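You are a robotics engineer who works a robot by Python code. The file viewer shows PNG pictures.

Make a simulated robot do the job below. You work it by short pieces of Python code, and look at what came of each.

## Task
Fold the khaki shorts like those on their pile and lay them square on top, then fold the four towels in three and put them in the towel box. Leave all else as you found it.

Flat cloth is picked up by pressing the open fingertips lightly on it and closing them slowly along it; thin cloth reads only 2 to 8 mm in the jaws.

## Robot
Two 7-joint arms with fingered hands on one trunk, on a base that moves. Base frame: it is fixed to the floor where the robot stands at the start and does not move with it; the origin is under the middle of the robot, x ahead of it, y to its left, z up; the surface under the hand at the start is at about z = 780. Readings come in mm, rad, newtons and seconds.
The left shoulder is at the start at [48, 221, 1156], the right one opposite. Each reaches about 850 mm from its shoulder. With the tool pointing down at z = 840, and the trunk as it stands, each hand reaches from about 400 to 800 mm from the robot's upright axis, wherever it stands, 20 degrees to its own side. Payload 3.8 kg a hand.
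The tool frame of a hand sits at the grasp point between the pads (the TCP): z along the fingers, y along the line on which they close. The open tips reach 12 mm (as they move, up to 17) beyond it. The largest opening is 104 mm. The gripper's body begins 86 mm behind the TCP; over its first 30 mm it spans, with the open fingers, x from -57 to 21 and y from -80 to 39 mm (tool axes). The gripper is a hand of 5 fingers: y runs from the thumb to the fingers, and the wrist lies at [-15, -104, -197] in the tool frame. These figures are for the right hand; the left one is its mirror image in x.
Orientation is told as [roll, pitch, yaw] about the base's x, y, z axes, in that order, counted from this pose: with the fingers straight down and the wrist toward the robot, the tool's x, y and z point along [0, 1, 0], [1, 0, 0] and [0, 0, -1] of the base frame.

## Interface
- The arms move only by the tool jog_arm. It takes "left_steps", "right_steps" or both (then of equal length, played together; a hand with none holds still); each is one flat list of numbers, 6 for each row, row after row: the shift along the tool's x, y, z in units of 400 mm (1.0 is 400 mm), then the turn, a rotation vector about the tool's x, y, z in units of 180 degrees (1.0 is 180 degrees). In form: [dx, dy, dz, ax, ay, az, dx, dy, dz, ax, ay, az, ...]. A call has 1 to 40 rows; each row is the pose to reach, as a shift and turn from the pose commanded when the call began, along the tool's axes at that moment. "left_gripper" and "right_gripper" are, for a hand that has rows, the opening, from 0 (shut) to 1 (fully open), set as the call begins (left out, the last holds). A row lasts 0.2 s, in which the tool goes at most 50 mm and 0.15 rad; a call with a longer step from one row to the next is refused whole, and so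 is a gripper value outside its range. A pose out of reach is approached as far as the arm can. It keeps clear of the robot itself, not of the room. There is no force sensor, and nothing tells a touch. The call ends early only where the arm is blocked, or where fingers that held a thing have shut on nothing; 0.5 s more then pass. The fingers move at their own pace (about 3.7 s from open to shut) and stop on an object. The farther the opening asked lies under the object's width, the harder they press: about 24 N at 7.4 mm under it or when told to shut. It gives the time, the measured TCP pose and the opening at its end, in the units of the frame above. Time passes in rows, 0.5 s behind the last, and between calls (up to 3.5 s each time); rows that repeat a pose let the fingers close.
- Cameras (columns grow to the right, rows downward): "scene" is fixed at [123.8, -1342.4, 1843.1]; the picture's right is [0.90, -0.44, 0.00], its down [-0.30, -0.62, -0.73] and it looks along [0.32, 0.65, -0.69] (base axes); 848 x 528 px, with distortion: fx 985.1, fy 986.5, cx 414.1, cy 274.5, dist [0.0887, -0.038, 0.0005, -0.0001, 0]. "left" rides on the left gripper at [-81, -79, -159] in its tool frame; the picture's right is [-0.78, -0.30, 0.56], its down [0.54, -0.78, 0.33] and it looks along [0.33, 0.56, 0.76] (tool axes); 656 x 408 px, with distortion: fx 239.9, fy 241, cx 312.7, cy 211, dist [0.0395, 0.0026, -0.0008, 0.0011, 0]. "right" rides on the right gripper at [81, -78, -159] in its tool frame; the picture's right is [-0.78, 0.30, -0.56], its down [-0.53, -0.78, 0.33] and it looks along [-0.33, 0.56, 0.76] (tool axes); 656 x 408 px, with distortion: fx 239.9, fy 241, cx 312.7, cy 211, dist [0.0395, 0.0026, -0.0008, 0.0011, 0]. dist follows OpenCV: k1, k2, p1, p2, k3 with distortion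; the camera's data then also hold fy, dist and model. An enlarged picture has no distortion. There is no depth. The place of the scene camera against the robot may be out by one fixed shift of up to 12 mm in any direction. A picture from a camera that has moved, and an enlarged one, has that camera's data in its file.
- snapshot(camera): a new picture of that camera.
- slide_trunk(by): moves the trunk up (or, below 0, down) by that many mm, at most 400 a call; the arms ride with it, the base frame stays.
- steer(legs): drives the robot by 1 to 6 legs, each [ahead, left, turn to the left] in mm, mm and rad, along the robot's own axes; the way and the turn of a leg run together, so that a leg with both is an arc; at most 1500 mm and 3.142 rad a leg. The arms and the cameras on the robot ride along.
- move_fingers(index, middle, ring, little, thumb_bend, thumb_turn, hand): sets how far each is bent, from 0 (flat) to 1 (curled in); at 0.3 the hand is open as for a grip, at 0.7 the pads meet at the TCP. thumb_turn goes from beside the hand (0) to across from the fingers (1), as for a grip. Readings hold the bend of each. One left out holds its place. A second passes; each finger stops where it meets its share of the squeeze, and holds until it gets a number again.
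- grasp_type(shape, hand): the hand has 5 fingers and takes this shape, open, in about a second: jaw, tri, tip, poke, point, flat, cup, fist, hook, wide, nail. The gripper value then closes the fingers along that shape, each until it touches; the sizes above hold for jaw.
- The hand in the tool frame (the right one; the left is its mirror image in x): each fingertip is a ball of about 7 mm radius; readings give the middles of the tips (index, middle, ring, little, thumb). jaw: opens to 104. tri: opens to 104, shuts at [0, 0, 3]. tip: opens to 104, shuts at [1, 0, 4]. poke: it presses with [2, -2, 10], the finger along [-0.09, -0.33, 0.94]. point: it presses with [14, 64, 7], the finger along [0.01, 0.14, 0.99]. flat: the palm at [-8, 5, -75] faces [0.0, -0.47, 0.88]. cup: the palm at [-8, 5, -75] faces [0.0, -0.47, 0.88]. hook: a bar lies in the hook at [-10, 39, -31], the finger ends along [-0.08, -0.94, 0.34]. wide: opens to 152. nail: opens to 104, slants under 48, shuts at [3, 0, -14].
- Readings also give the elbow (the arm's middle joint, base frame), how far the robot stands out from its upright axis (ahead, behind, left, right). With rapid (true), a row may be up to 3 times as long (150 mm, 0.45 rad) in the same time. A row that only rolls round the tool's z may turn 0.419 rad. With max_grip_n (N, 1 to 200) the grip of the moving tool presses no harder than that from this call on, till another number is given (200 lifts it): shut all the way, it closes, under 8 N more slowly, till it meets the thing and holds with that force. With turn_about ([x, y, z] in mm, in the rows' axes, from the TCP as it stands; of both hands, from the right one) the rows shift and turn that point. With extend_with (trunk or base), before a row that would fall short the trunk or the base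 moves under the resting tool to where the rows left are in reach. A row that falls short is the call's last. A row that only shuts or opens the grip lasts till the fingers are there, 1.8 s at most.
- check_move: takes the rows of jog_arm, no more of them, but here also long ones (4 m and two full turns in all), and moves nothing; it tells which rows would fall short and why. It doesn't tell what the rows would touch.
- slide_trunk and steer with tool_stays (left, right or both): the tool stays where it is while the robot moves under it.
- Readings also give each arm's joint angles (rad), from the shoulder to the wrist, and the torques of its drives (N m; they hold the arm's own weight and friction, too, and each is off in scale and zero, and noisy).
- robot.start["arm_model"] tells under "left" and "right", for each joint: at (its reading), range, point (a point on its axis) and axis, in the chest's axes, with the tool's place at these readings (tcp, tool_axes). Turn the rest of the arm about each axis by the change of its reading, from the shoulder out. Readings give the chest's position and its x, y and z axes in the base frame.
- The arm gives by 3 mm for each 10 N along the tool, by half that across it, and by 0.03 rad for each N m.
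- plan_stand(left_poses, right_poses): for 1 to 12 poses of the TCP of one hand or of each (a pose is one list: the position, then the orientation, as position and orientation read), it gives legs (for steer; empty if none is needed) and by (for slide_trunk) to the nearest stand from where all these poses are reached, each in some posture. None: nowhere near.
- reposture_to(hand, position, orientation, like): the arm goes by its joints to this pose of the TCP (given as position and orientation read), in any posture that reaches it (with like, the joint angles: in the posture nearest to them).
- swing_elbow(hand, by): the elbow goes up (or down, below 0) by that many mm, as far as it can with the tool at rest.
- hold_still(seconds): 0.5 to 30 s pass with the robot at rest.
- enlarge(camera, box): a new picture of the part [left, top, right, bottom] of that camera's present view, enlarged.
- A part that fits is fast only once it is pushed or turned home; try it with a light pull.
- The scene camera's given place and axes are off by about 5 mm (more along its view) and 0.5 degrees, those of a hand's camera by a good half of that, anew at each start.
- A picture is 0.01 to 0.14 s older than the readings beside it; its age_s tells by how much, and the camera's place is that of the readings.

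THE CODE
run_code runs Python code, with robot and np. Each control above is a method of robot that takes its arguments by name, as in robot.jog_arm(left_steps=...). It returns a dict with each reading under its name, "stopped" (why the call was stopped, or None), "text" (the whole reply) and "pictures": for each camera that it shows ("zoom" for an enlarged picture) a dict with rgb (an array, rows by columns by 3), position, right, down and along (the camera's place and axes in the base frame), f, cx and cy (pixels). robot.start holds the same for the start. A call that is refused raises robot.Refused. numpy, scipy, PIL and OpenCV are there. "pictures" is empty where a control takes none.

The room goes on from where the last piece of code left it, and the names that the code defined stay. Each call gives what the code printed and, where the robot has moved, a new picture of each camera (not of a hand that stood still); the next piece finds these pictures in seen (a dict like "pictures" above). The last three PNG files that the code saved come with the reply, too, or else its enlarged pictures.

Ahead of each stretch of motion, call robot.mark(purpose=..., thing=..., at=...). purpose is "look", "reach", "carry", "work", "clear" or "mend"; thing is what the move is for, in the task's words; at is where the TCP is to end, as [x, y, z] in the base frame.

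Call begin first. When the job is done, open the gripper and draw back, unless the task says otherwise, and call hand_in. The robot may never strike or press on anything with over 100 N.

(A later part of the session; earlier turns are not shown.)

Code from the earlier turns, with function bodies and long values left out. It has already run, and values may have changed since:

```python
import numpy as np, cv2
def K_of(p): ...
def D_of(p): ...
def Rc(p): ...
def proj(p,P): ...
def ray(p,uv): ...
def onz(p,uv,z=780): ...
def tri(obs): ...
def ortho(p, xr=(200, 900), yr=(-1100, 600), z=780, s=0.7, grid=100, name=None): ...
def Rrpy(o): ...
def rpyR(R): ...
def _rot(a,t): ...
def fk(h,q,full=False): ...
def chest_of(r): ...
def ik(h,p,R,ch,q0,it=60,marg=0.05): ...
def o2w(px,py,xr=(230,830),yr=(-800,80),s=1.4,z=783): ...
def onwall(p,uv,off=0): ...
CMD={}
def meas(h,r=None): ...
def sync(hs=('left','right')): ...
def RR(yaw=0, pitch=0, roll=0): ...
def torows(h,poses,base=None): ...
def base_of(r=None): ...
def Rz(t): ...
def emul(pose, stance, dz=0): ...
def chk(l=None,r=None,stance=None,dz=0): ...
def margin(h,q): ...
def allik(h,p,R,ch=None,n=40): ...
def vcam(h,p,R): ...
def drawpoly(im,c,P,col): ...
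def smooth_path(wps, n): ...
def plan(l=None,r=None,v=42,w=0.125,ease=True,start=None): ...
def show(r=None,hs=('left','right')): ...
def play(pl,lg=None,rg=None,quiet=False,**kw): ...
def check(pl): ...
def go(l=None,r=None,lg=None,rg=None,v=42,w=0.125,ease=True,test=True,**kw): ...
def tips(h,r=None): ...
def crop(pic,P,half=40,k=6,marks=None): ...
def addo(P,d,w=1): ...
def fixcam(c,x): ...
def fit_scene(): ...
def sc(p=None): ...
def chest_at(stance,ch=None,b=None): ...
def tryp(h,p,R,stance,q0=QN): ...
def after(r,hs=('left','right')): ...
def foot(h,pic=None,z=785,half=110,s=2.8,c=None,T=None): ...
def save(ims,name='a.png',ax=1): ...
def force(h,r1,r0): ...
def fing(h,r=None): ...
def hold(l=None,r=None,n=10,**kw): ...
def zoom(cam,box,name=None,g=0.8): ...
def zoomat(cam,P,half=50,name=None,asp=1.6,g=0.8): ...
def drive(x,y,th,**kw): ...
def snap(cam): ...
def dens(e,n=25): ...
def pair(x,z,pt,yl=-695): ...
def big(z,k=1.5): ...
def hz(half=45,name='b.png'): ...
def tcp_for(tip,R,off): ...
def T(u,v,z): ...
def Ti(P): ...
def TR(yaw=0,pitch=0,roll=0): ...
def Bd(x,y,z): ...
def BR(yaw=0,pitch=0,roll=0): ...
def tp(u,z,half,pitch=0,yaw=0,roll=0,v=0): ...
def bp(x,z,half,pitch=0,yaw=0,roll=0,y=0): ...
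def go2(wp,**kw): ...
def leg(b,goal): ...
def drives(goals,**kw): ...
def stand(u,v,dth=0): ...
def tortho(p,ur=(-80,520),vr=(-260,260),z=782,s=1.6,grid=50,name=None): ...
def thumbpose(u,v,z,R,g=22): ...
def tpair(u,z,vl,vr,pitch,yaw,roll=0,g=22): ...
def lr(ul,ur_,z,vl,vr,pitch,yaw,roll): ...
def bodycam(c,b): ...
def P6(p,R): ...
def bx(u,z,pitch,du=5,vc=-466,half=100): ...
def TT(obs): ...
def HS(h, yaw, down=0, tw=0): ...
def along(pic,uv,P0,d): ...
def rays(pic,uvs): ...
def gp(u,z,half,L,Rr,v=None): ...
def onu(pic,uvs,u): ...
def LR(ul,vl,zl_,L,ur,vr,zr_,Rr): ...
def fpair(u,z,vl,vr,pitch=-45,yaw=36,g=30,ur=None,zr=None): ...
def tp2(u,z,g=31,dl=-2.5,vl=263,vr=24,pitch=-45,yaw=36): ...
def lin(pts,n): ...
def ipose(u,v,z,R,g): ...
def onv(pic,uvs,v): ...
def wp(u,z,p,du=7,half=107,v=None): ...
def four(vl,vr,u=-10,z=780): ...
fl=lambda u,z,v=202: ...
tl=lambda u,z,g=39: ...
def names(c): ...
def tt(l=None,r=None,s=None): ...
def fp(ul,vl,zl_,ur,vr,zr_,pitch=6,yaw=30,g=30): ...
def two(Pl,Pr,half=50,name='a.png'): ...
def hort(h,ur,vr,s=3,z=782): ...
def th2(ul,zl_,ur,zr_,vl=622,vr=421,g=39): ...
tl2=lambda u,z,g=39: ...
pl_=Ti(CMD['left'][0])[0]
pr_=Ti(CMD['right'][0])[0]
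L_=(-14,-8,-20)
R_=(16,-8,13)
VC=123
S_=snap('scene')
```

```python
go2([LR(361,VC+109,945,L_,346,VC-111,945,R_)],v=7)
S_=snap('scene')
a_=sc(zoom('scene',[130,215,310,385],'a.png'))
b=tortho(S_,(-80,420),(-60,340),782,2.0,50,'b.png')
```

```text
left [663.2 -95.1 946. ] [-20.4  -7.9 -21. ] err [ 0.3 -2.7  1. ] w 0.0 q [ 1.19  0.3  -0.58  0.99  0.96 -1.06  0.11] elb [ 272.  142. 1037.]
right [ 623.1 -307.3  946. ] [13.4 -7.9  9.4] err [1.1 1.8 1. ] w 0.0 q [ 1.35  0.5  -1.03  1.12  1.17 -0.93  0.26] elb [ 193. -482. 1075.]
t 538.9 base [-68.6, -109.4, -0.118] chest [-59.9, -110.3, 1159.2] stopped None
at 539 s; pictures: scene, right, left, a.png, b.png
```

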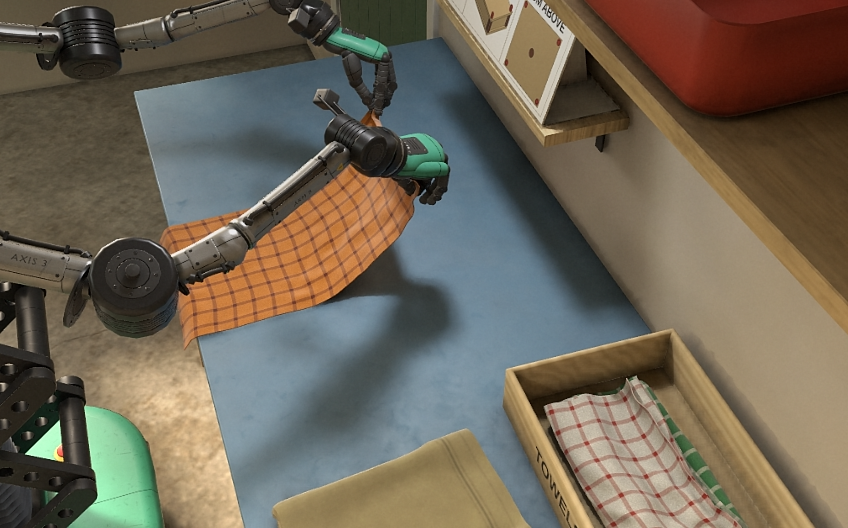

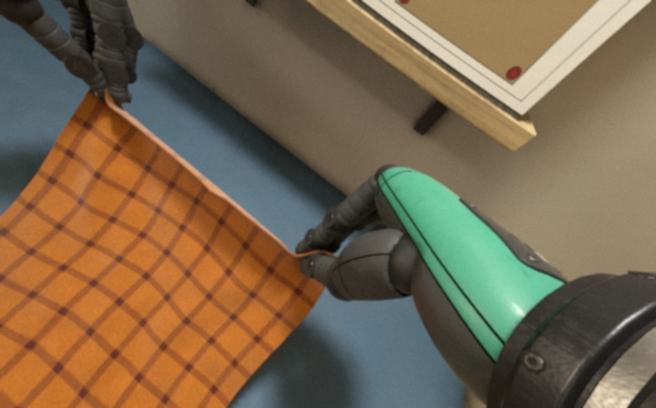

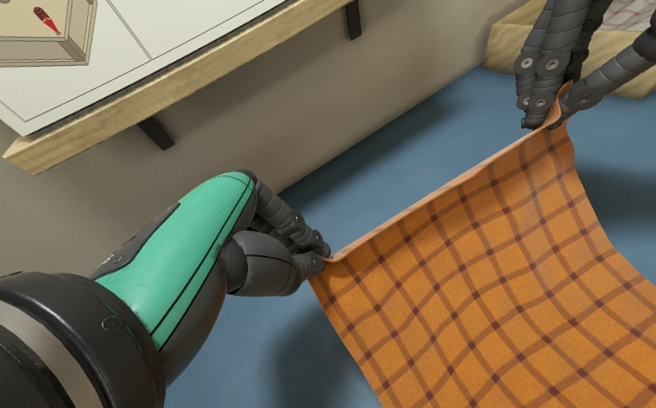

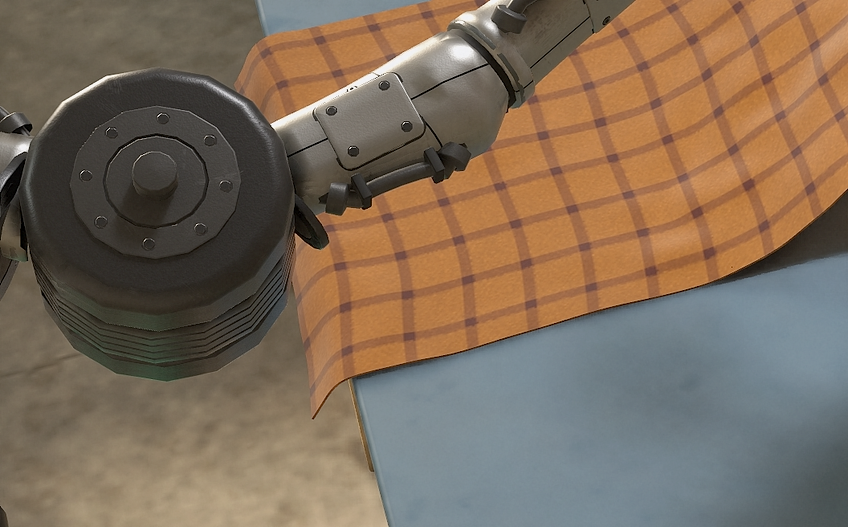

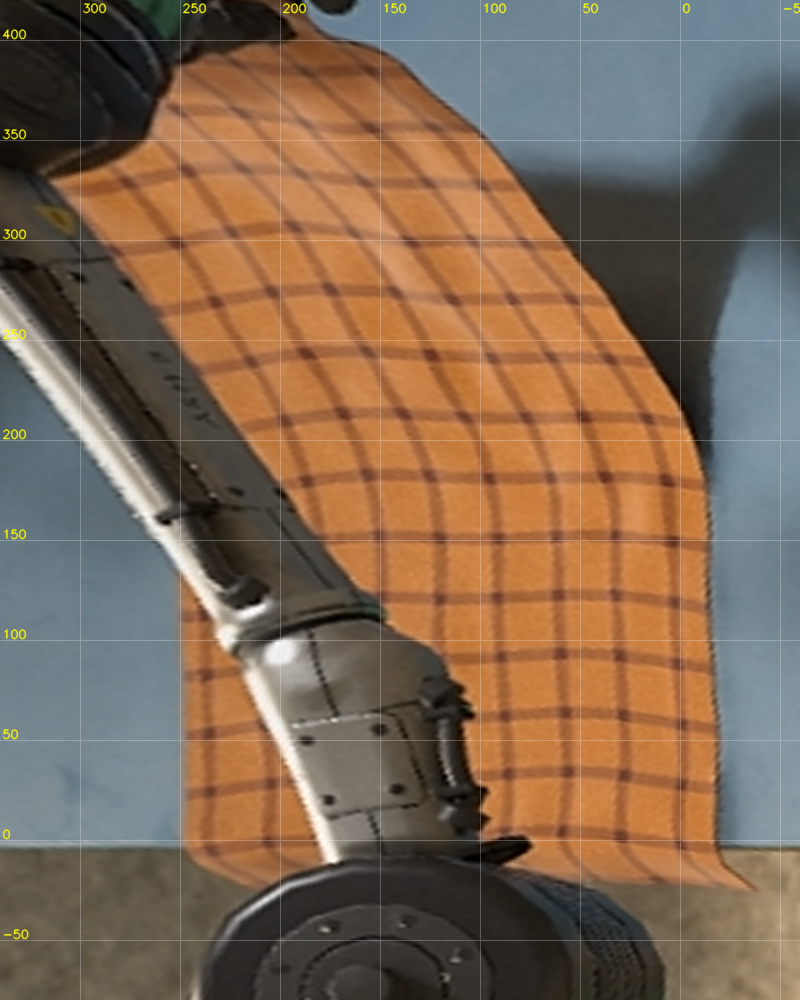

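```python
VC=125
robot.mark(purpose='work',thing='orange towel',at=T(170,VC,808).tolist())
def wo(u,z,p,du=0,half=110): return LR(u+du/2,VC+half,z,(-14,p,-19),u-du/2,VC-half,z,(16,p,12))
go2([wo(318,934,-11,8),wo(284,920,-15,4),wo(252,900,-21),wo(229,876,-27),wo(202,842,-35),wo(182,818,-40)],v=26)
S_=snap('scene')
a_=sc(zoom('scene',[190,170,430,320],'a.png'))
b=tortho(S_,(-80,360),(-60,340),782,2.0,50,'b.png')
```

```text
left [486.4 -68.5 817.1] [-19.1 -40.1 -20.7] err [ 0.9 -0.3 -0.9] w 0.0 q [ 0.16  0.62 -0.44  1.86  0.51 -0.2   0.32] elb [ 58. 259. 910.]
right [ 460.4 -286.6  817.3] [ 12.  -39.9   9. ] err [ 0.9  0.1 -0.7] w 0.0 q [ 0.26  0.75 -0.61  1.9  -0.21 -0.27  1.08] elb [ -20. -526.  934.]
t 541.4 base [-68.6, -109.4, -0.118] chest [-60.1, -110.2, 1159.2] stopped None
at 542 s; pictures: scene, right, left, a.png, b.png
```

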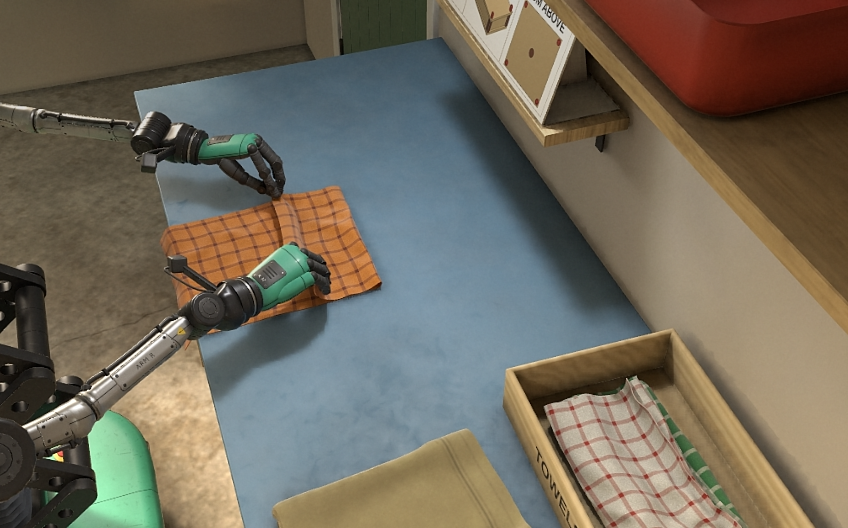

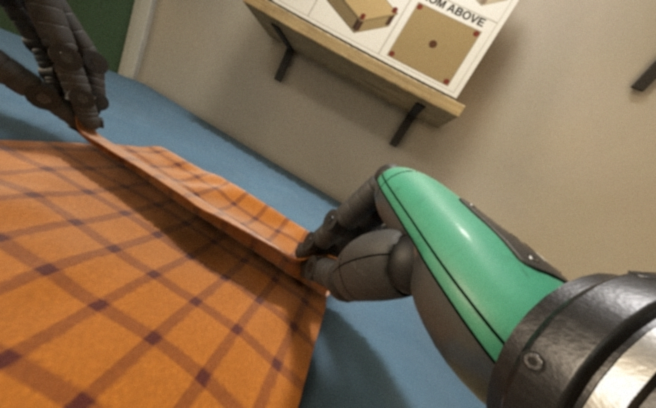

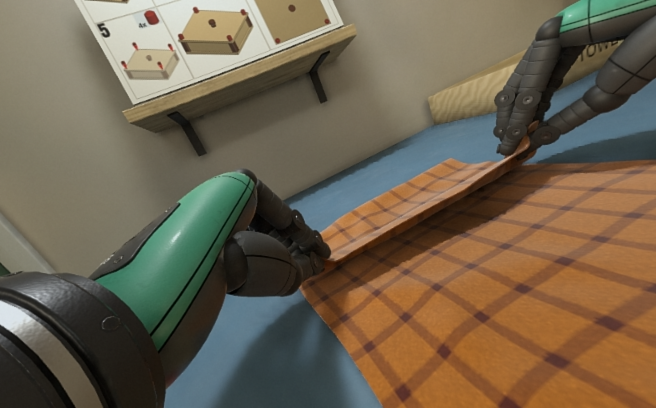

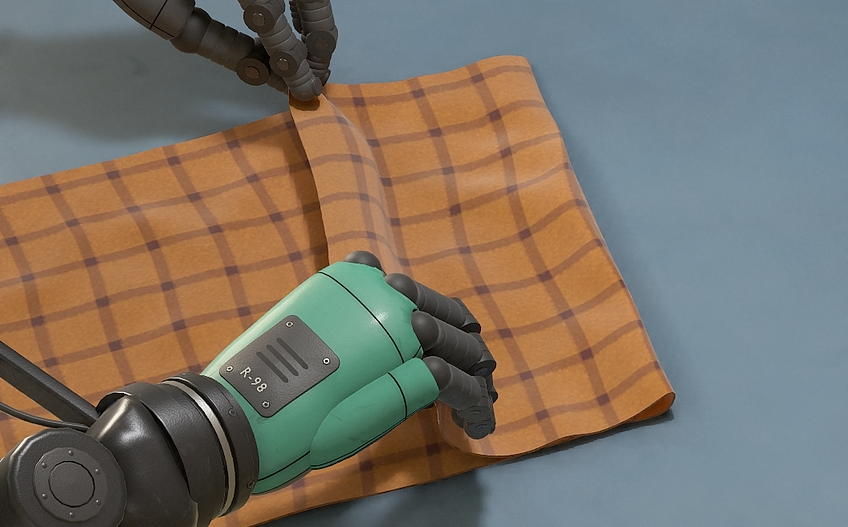

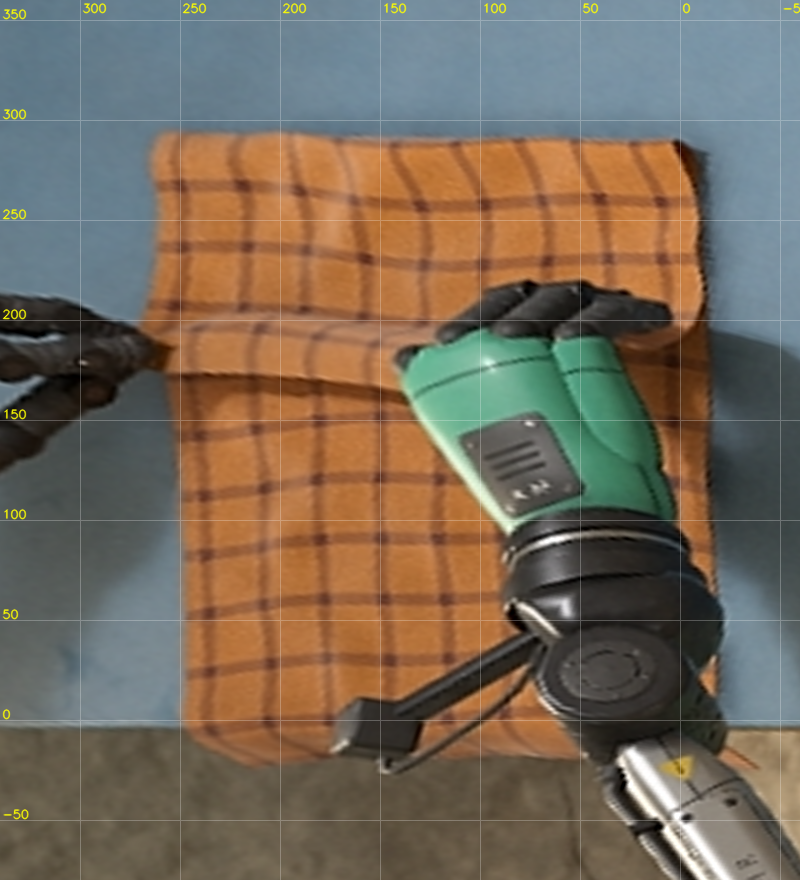

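```python
go2([wo(168,807,-40,1)],v=10)
robot.mark(purpose='clear',thing='orange towel',at=T(70,VC,850).tolist())
hold(l=True,r=True,n=4,lg=0.22,rg=0.22)
go2([wo(148,810,-40,1),wo(125,820,-41,1),LR(70,VC+104,850,(-25,-43,-9),70,VC-112,850,(26,-43,6))],v=22)
S_=snap('scene')
a_=sc(zoom('scene',[190,170,430,320],'a.png'))
b=tortho(S_,(-80,360),(-60,340),782,2.0,50,'b.png')
```

```text
left [473.2 -67.  807.5] [-19.1 -40.1 -20.7] err [ 1.1 -0.4  0.5] w 0.0 q [ 0.11  0.62 -0.43  1.87  0.49 -0.18  0.31] elb [ 45. 260. 908.]
right [ 446.1 -284.7  807.1] [ 12. -40.   9.] err [1.  0.2 0.1] w 0.0 q [ 0.18  0.73 -0.57  1.91 -0.26 -0.25  1.07] elb [ -35. -521.  928.]
t 542.5 base [-68.6, -109.4, -0.118] chest [-60.3, -110.3, 1159.2] stopped None
left [473.3 -66.7 807.2] [-19.1 -40.  -20.7] err [ 1.2 -0.1  0.2] w 23.0 q [ 0.11  0.62 -0.43  1.87  0.49 -0.18  0.31] elb [ 45. 260. 909.]
right [ 446.3 -285.   806.8] [ 12.  -39.9   9. ] err [ 1.2 -0.1 -0.2] w 22.6 q [ 0.18  0.73 -0.57  1.91 -0.25 -0.25  1.07] elb [ -35. -521.  928.]
t 544.1 base [-68.6, -109.4, -0.118] chest [-60.1, -110.3, 1159.2] stopped None
left [374.4 -61.4 849.8] [ -9.2 -43.  -31.6] err [ 0.8 -0.5 -0.2] w 23.0 q [-0.27  0.69 -0.26  2.26  0.35 -0.21  0.25] elb [-36. 291. 932.]
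right [ 348.3 -276.2  849.3] [  6.  -42.8  19.2] err [ 0.3 -0.8 -0.7] w 22.6 q [-0.22  0.9  -0.34  2.27 -0.4  -0.22  1.11] elb [-115. -549.  966.]
t 546.4 base [-68.6, -109.4, -0.118] chest [-60.2, -110.3, 1159.2] stopped None
at 546 s; pictures: scene, right, left, a.png, b.png
```

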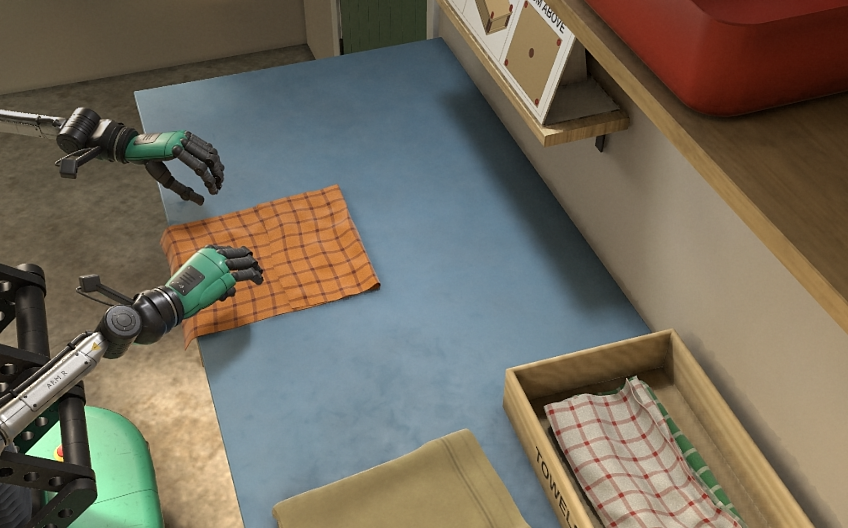

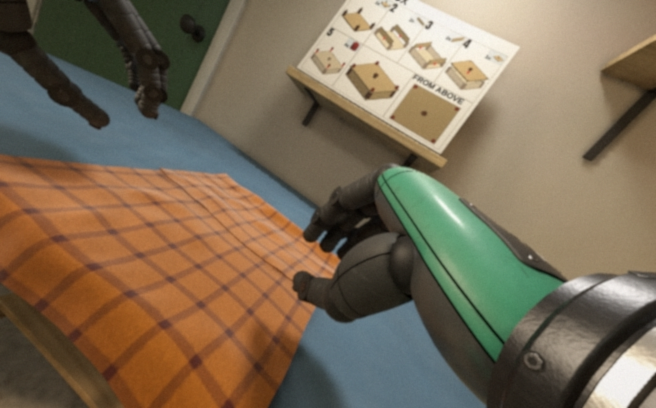

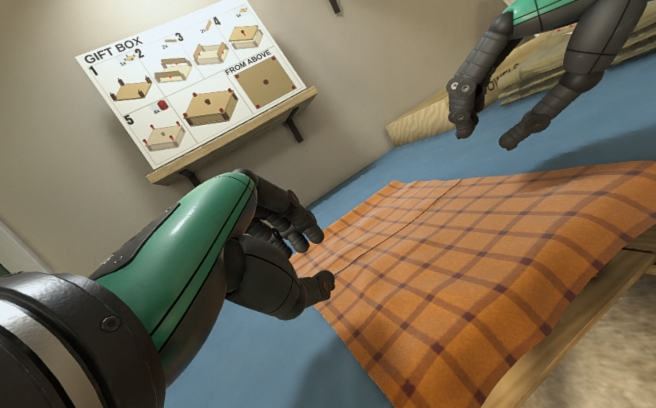

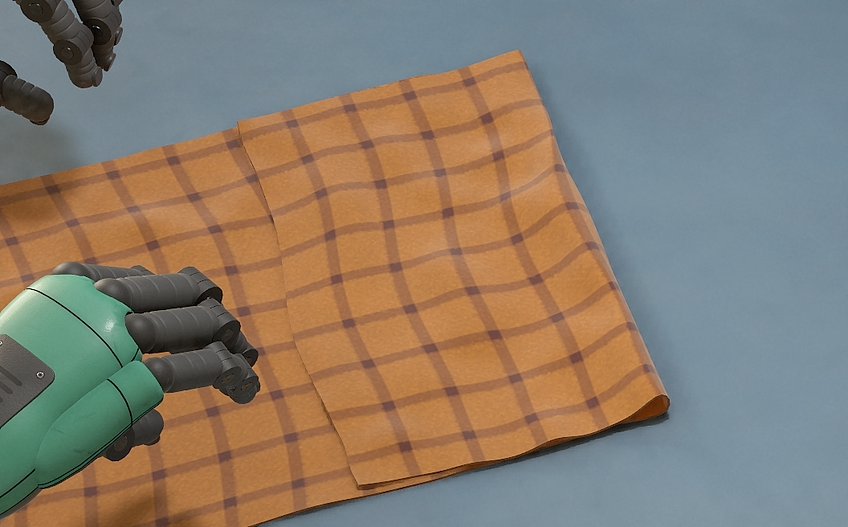

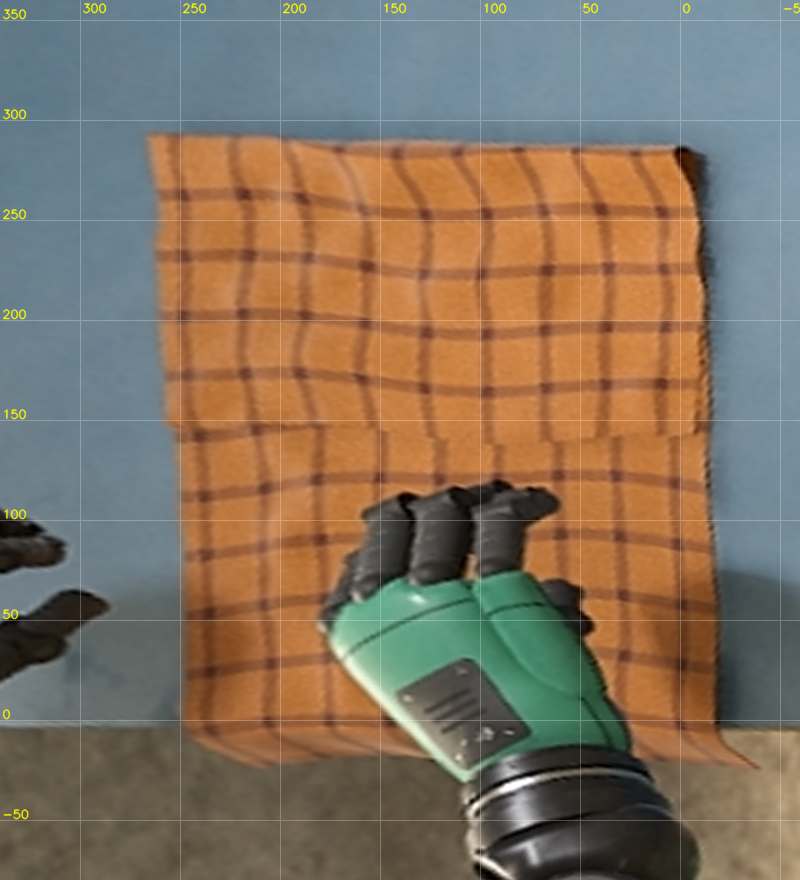

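```python
robot.mark(purpose='reach',thing='orange towel',at=T(-3,115,795).tolist())
Rl=TR(-36,-45,0);Rr_=TR(36,-45,0)
def th3(ul,zl_,ur,zr_,gl=44,gr=39,vl=228,vr=2): return thumbpose(ul,vl,zl_,Rl,gl),thumbpose(ur,vr,zr_,Rr_,gr)
go2([th3(5,812,3,814,30,30),th3(-36,792,-38,794),th3(-44,765,-46,768),th3(-42,738,-44,744)],lg=0.7,rg=0.6,v=18)
for h in ('left','right'): print(h,np.round(Ti(tips(h))[[0,1,4]],1))
za,zb,zc,zd=four(225,5,-15,762)
```

```text
left [284.  -68.8 771.2] [  0.  -45.  -42.9] err [ 0.4 -0.5 -0. ] w 72.9 q [-0.53  0.66 -0.33  2.17  0.18  0.12  0.09] elb [-96. 289. 950.]
right [ 256.8 -260.7  772.8] [  0.2 -44.9  29.1] err [ 1.  -0.3 -0.9] w 61.6 q [-0.63  0.59 -0.17  2.17 -0.6   0.22  0.87] elb [-215. -473.  956.]
t 548.9 base [-68.6, -109.4, -0.118] chest [-60.3, -110.2, 1159.2] stopped None
left [[  5.1 185.9 799.8]
 [ 15.6 199.4 798.6]
 [-40.9 228.1 738. ]]
right [[ -2.2  38.9 796.4]
 [  7.   25.6 797.5]
 [-42.8   1.9 743.9]]
at 549 s; pictures: scene, right, left, a.png
```

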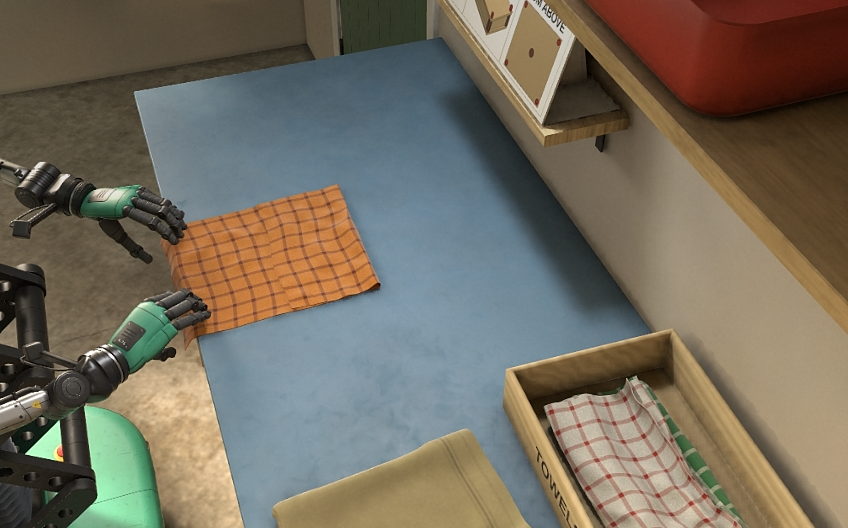

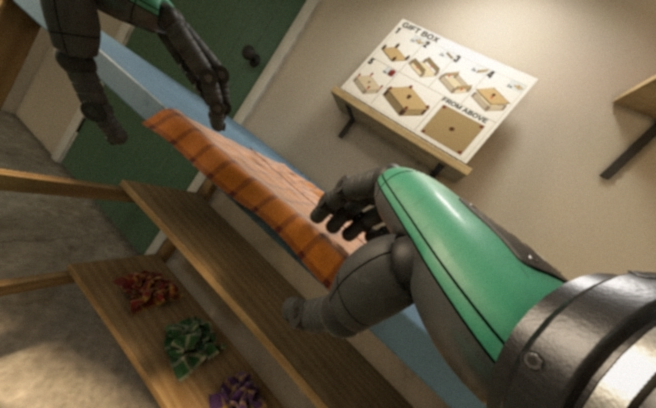

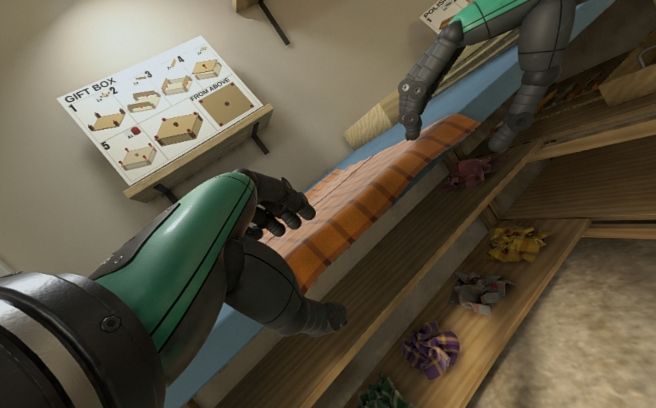

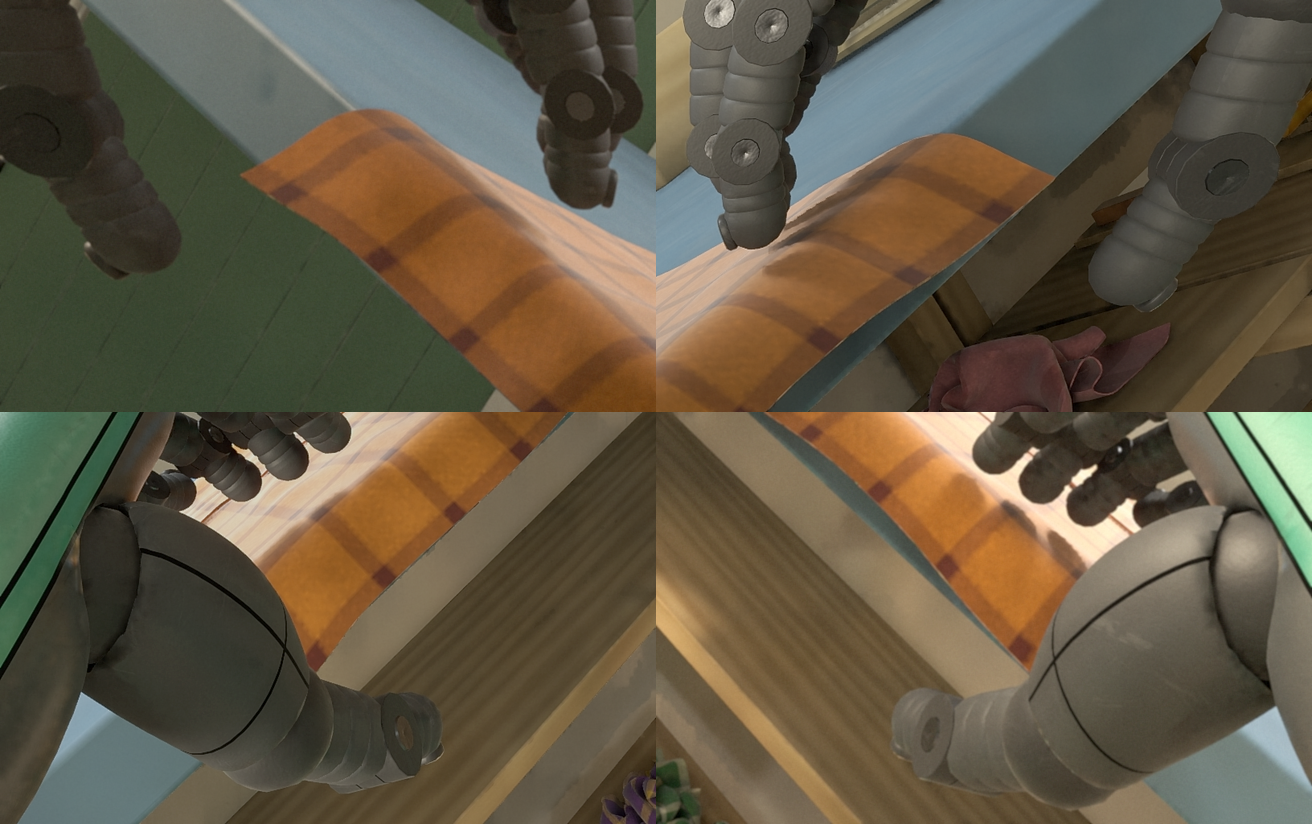

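```python
print('L hem',onv(za,[(241,176)],250).round(1),onv(za,[(290,196)],236).round(1),onv(za,[(381,261)],206).round(1),'thumb',onv(za,[(143,235)],228).round(1),'edge',onv(za,[(350,106)],250).round(1))
print('R hem',onv(zb,[(1053-656,177)],-19).round(1),onv(zb,[(998-656,212)],-2).round(1),onv(zb,[(910-656,276)],28).round(1),'thumb',onv(zb,[(1124-656,270)],2).round(1))
print(TT([(za,(381,261)),(zc,(384,578-412))]),TT([(zb,(910-656,276)),(zd,(948-656,566-412))]))
```

```text
L hem [[-17.  250.  754.1]] [[-15. 236. 758.]] [[-11.6 206.  760.4]] thumb [[-43.5 228.  740.3]] edge [[ -3.2 250.  781.1]]
R hem [[-12.9 -19.  756.1]] [[-10.2  -2.  758.1]] [[ -7.9  28.  760.6]] thumb [[-30.8   2.  736.4]]
([-12.2, 205.6, 759.9], [0.7, 0.7]) ([-5.3, 25.6, 761.3], [1.6, 1.6])
at 549 s; pictures: none, as the robot has not moved
```

```python
go2([th3(-22,737,-26,745),th3(-8,737,-15,745.5),th3(-3,738,-11,746)],v=8)
go2([th3(-5,742,-11,750),th3(-8,747,-12,754),th3(-11,753,-13,759),th3(-14,759,-15,764),th3(-17,765,-17,769),th3(-18,772,-18,774)],v=6)
for h in ('left','right'): print(h,np.round(Ti(tips(h))[[0,4]],1))
za,zb,zc,zd=four(225,5,-15,778)
```

```text
left [322.9 -73.  770.7] [ -0.2 -45.  -42.8] err [ 0.6 -0.1 -0.5] w 72.9 q [-0.37  0.67 -0.38  2.1   0.2   0.08  0.14] elb [-62. 287. 935.]
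right [ 288.9 -265.3  775.1] [  0.2 -44.8  29.1] err [ 0.4 -1.  -0.6] w 61.6 q [-0.49  0.65 -0.22  2.13 -0.58  0.16  0.92] elb [-184. -490.  945.]
t 550.5 base [-68.6, -109.4, -0.118] chest [-60.2, -110.3, 1159.2] stopped None
left [307.8 -71.2 805.3] [ -0.1 -45.  -42.8] err [ 0.4 -0.   0.1] w 72.9 q [-0.47  0.69 -0.3   2.24  0.21  0.01  0.13] elb [-80. 295. 948.]
right [ 282.2 -264.5  803. ] [  0.3 -44.8  29. ] err [ 0.6 -1.  -0.7] w 61.6 q [-0.54  0.71 -0.2   2.24 -0.56  0.09  0.94] elb [-188. -505.  960.]
t 552.6 base [-68.6, -109.4, -0.118] chest [-60.3, -110.3, 1159.2] stopped None
left [[ 29.  186.3 833.9]
 [-17.  228.5 772.1]]
right [[ 23.5  38.1 826.5]
 [-17.2   1.1 774.2]]
at 553 s; pictures: scene, right, left, a.png
```

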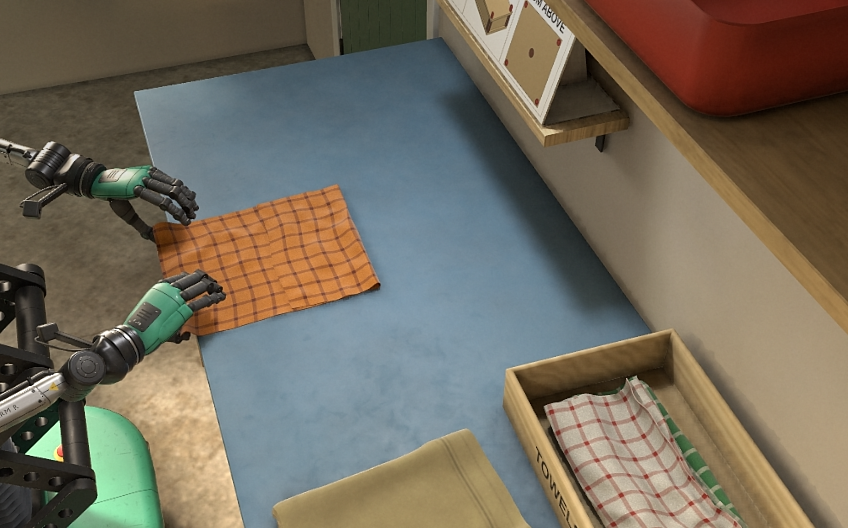

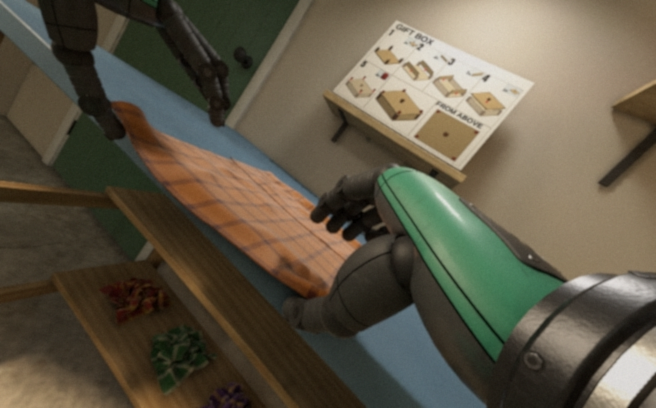

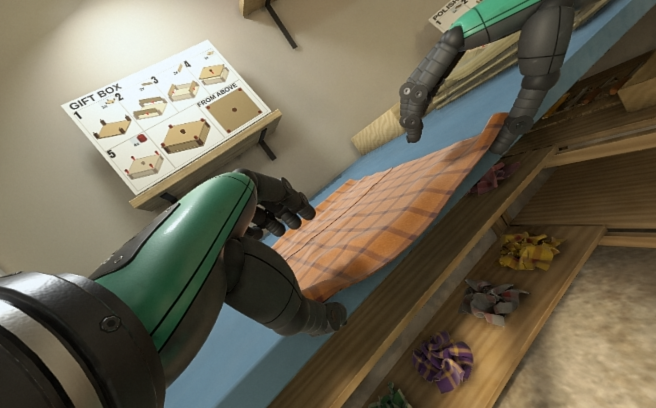

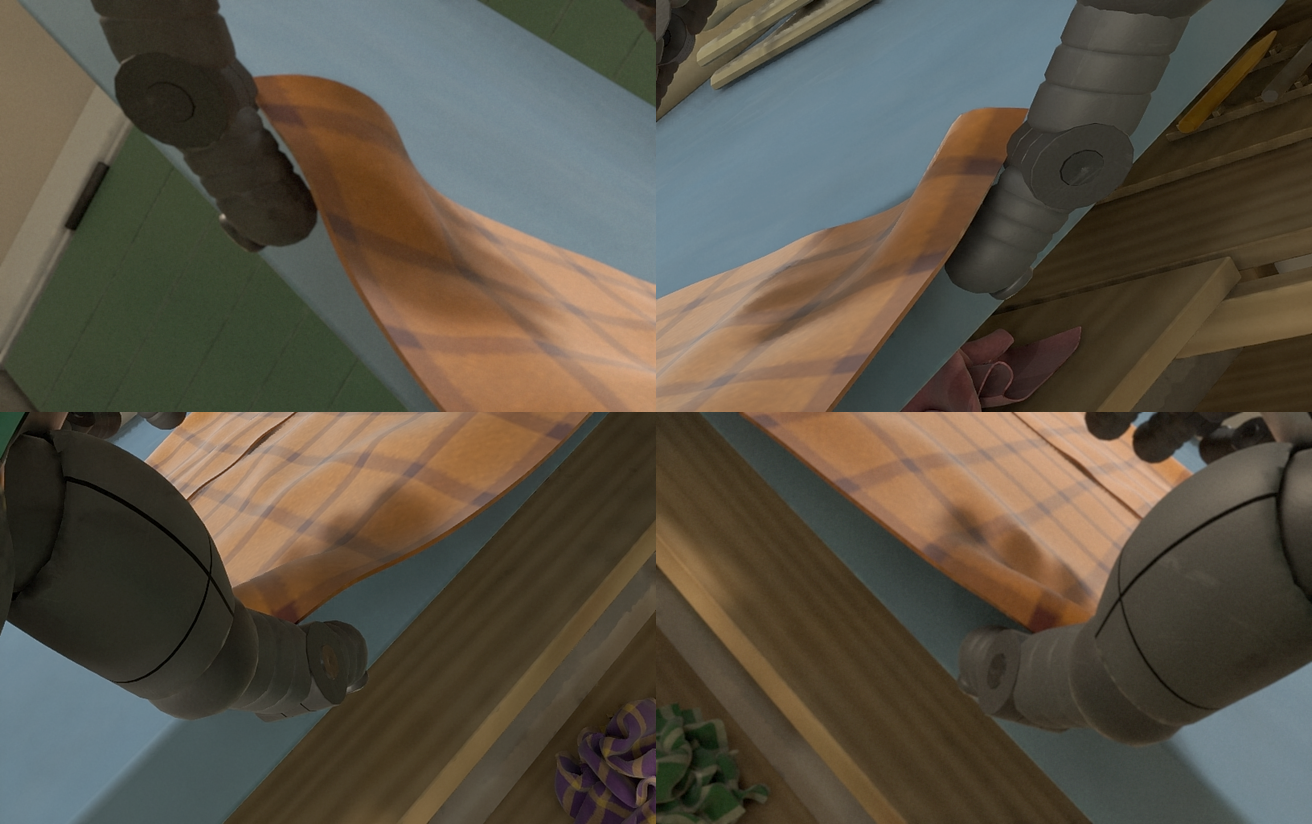

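```python
robot.mark(purpose='mend',thing='orange towel',at=T(-3,115,812).tolist())
go2([th3(-25,776,-25,778),th3(-30,781,-30,783)],v=5)
za,zb,zc,zd=four(225,5,-22,785)
zs=sc(zoom('scene',[120,200,260,350],'b.png',g=0.7))
```

```text
left [295.9 -70.2 813.5] [ -0.  -44.9 -42.9] err [ 0.4 -0.5 -0.7] w 72.9 q [-0.53  0.69 -0.28  2.3   0.2   0.    0.12] elb [-91. 297. 955.]
right [ 269.9 -262.7  812.1] [  0.2 -44.8  29.1] err [ 0.2 -0.7 -0.6] w 61.6 q [-0.61  0.71 -0.16  2.29 -0.56  0.09  0.93] elb [-200. -504.  969.]
t 553.9 base [-68.6, -109.4, -0.118] chest [-60.3, -110.3, 1159.2] stopped None
at 554 s; pictures: scene, right, left, a.png, b.png
```

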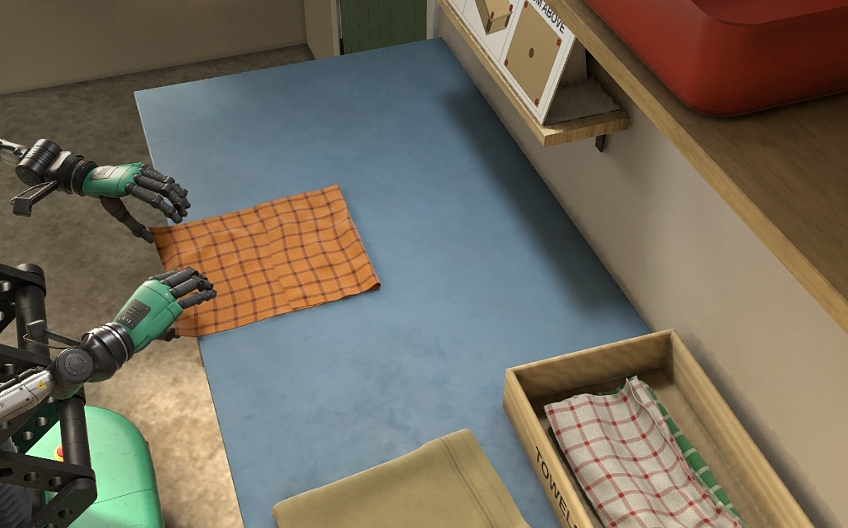

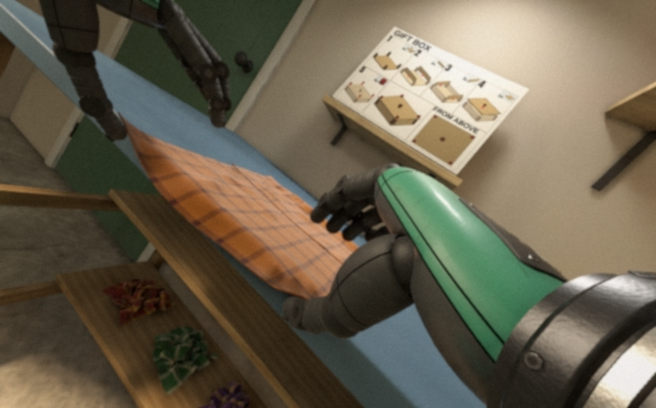

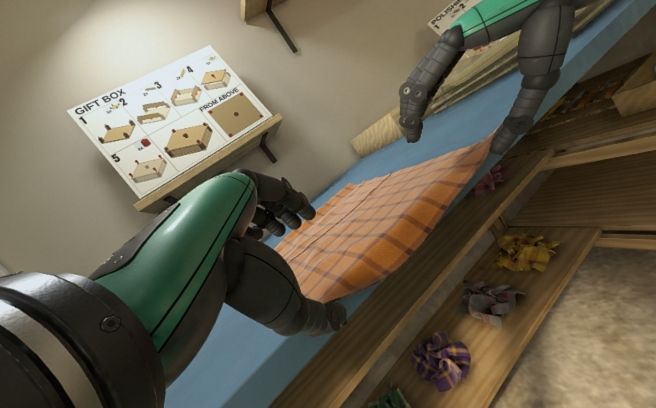

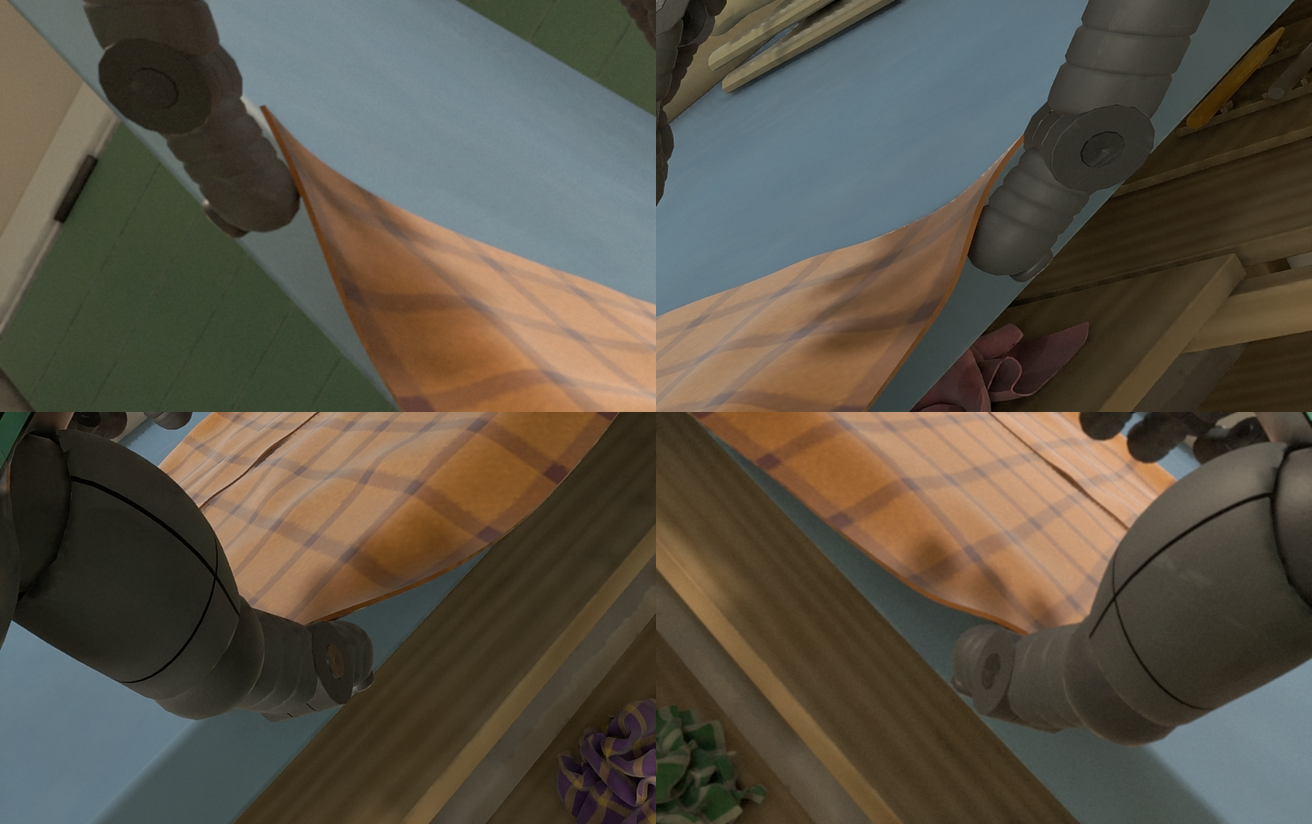

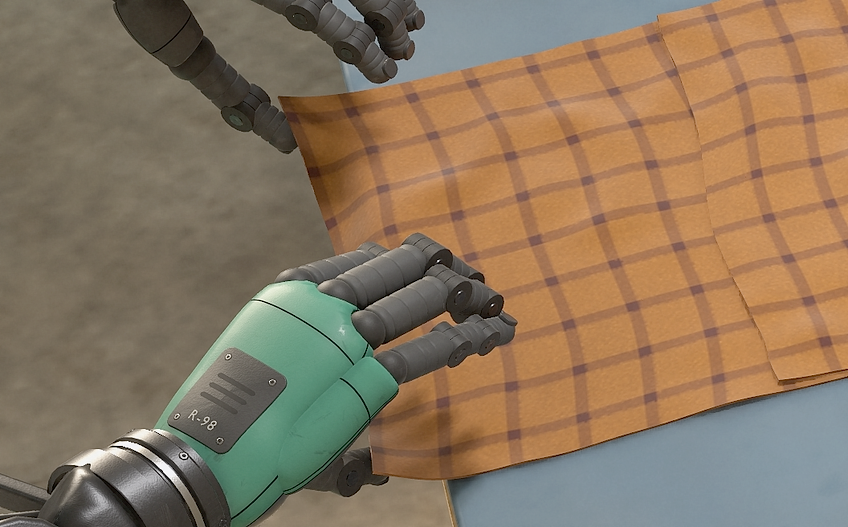

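```python
eL,eR=th3(-25,782,-25,784,13.2,13.2)
cl,cr=CMD['left'],CMD['right']
N_=12
pl={'left':[(cl[0]+(eL[0]-cl[0])*min(1,(i+1)/11),Rl) for i in range(N_)],'right':[(cr[0]+(eR[0]-cr[0])*min(1,(i+1)/9.2),Rr_) for i in range(N_)]}
play(pl,lg=0.12,rg=0.12)
for h in ('left','right'): print(h,np.round(Ti(tips(h))[[0,4]],1))
za,zb,zc,zd=four(225,5,-20,788)
```

```text
left [284.8 -55.8 793.6] [ -0.  -45.  -42.9] err [ 0.3 -0.3  0.1] w 12.5 q [-0.59  0.71 -0.26  2.25  0.19  0.1   0.12] elb [-99. 303. 965.]
right [ 259.  -272.3  794.6] [  0.2 -44.8  29.1] err [ 0.3 -0.8 -0.9] w 10.9 q [-0.66  0.66 -0.12  2.24 -0.56  0.18  0.9 ] elb [-213. -492.  969.]
t 556.5 base [-68.6, -109.4, -0.118] chest [-60.3, -110.3, 1159.2] stopped None
left [[-12.8 211.6 799.1]
 [-25.5 228.4 781.4]]
right [[-1.260e+01  1.780e+01  8.009e+02]
 [-2.480e+01  4.000e-01  7.828e+02]]
at 557 s; pictures: scene, right, left, a.png
```

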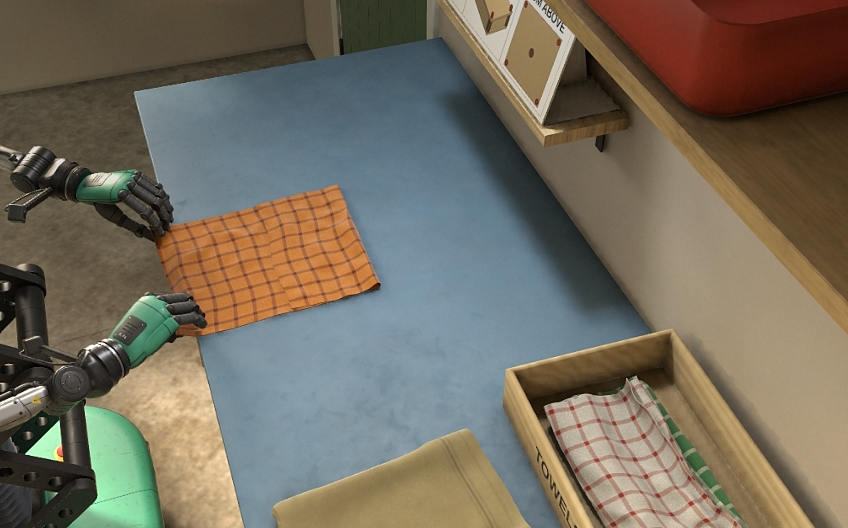

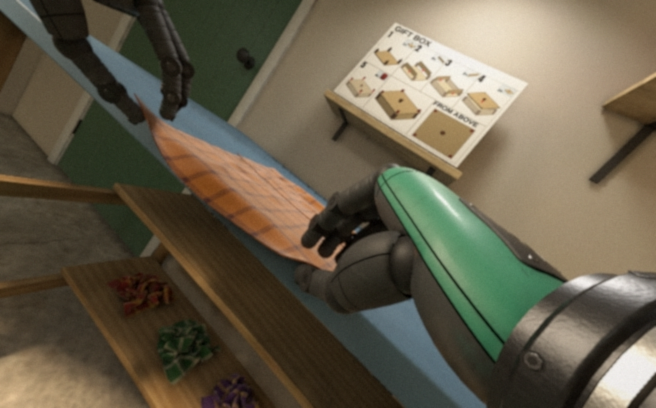

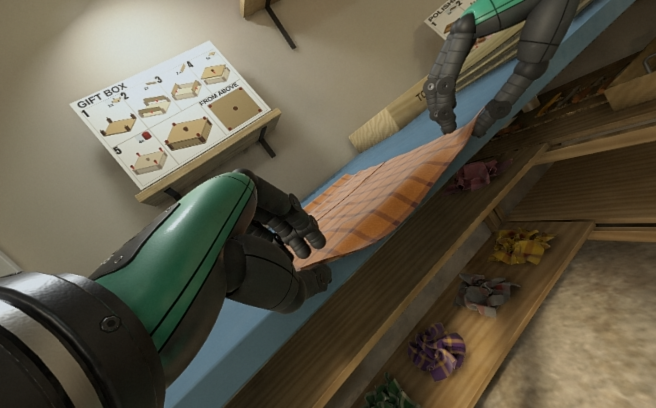

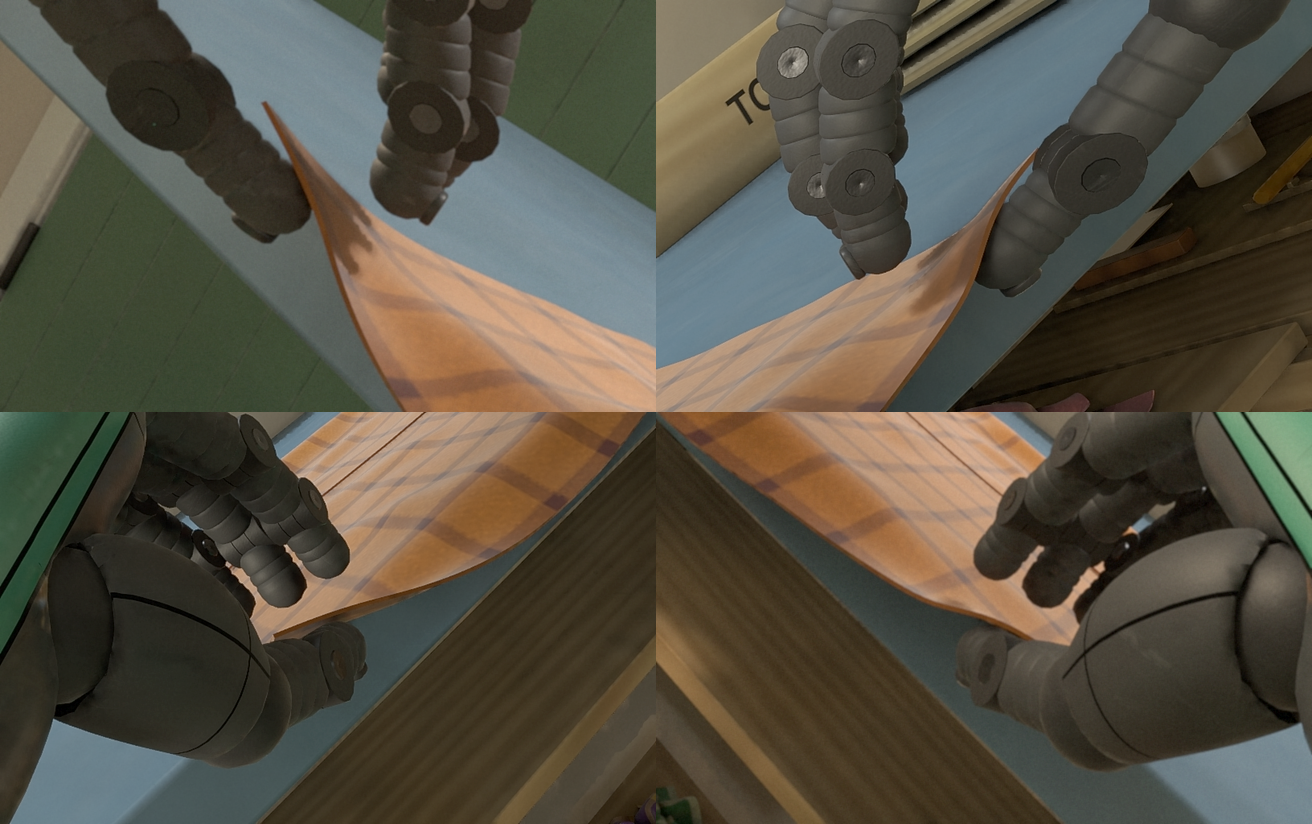

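```python
go2([th3(-13,780,-14,782,13.2,13.2)],v=4)
za,zb,zc,zd=four(225,5,-14,788)
```

```text
left [297.2 -57.5 791. ] [ -0.1 -44.9 -42.8] err [ 0.8 -0.5 -0.5] w 12.5 q [-0.53  0.71 -0.28  2.22  0.2   0.09  0.14] elb [-88. 302. 958.]
right [ 270.3 -273.3  792.5] [  0.2 -44.8  29.1] err [ 0.7 -0.5 -1. ] w 10.9 q [-0.6   0.68 -0.15  2.22 -0.55  0.16  0.91] elb [-202. -496.  964.]
t 558.2 base [-68.6, -109.4, -0.118] chest [-60.2, -110.3, 1159.2] stopped None
at 558 s; pictures: scene, right, left, a.png
```

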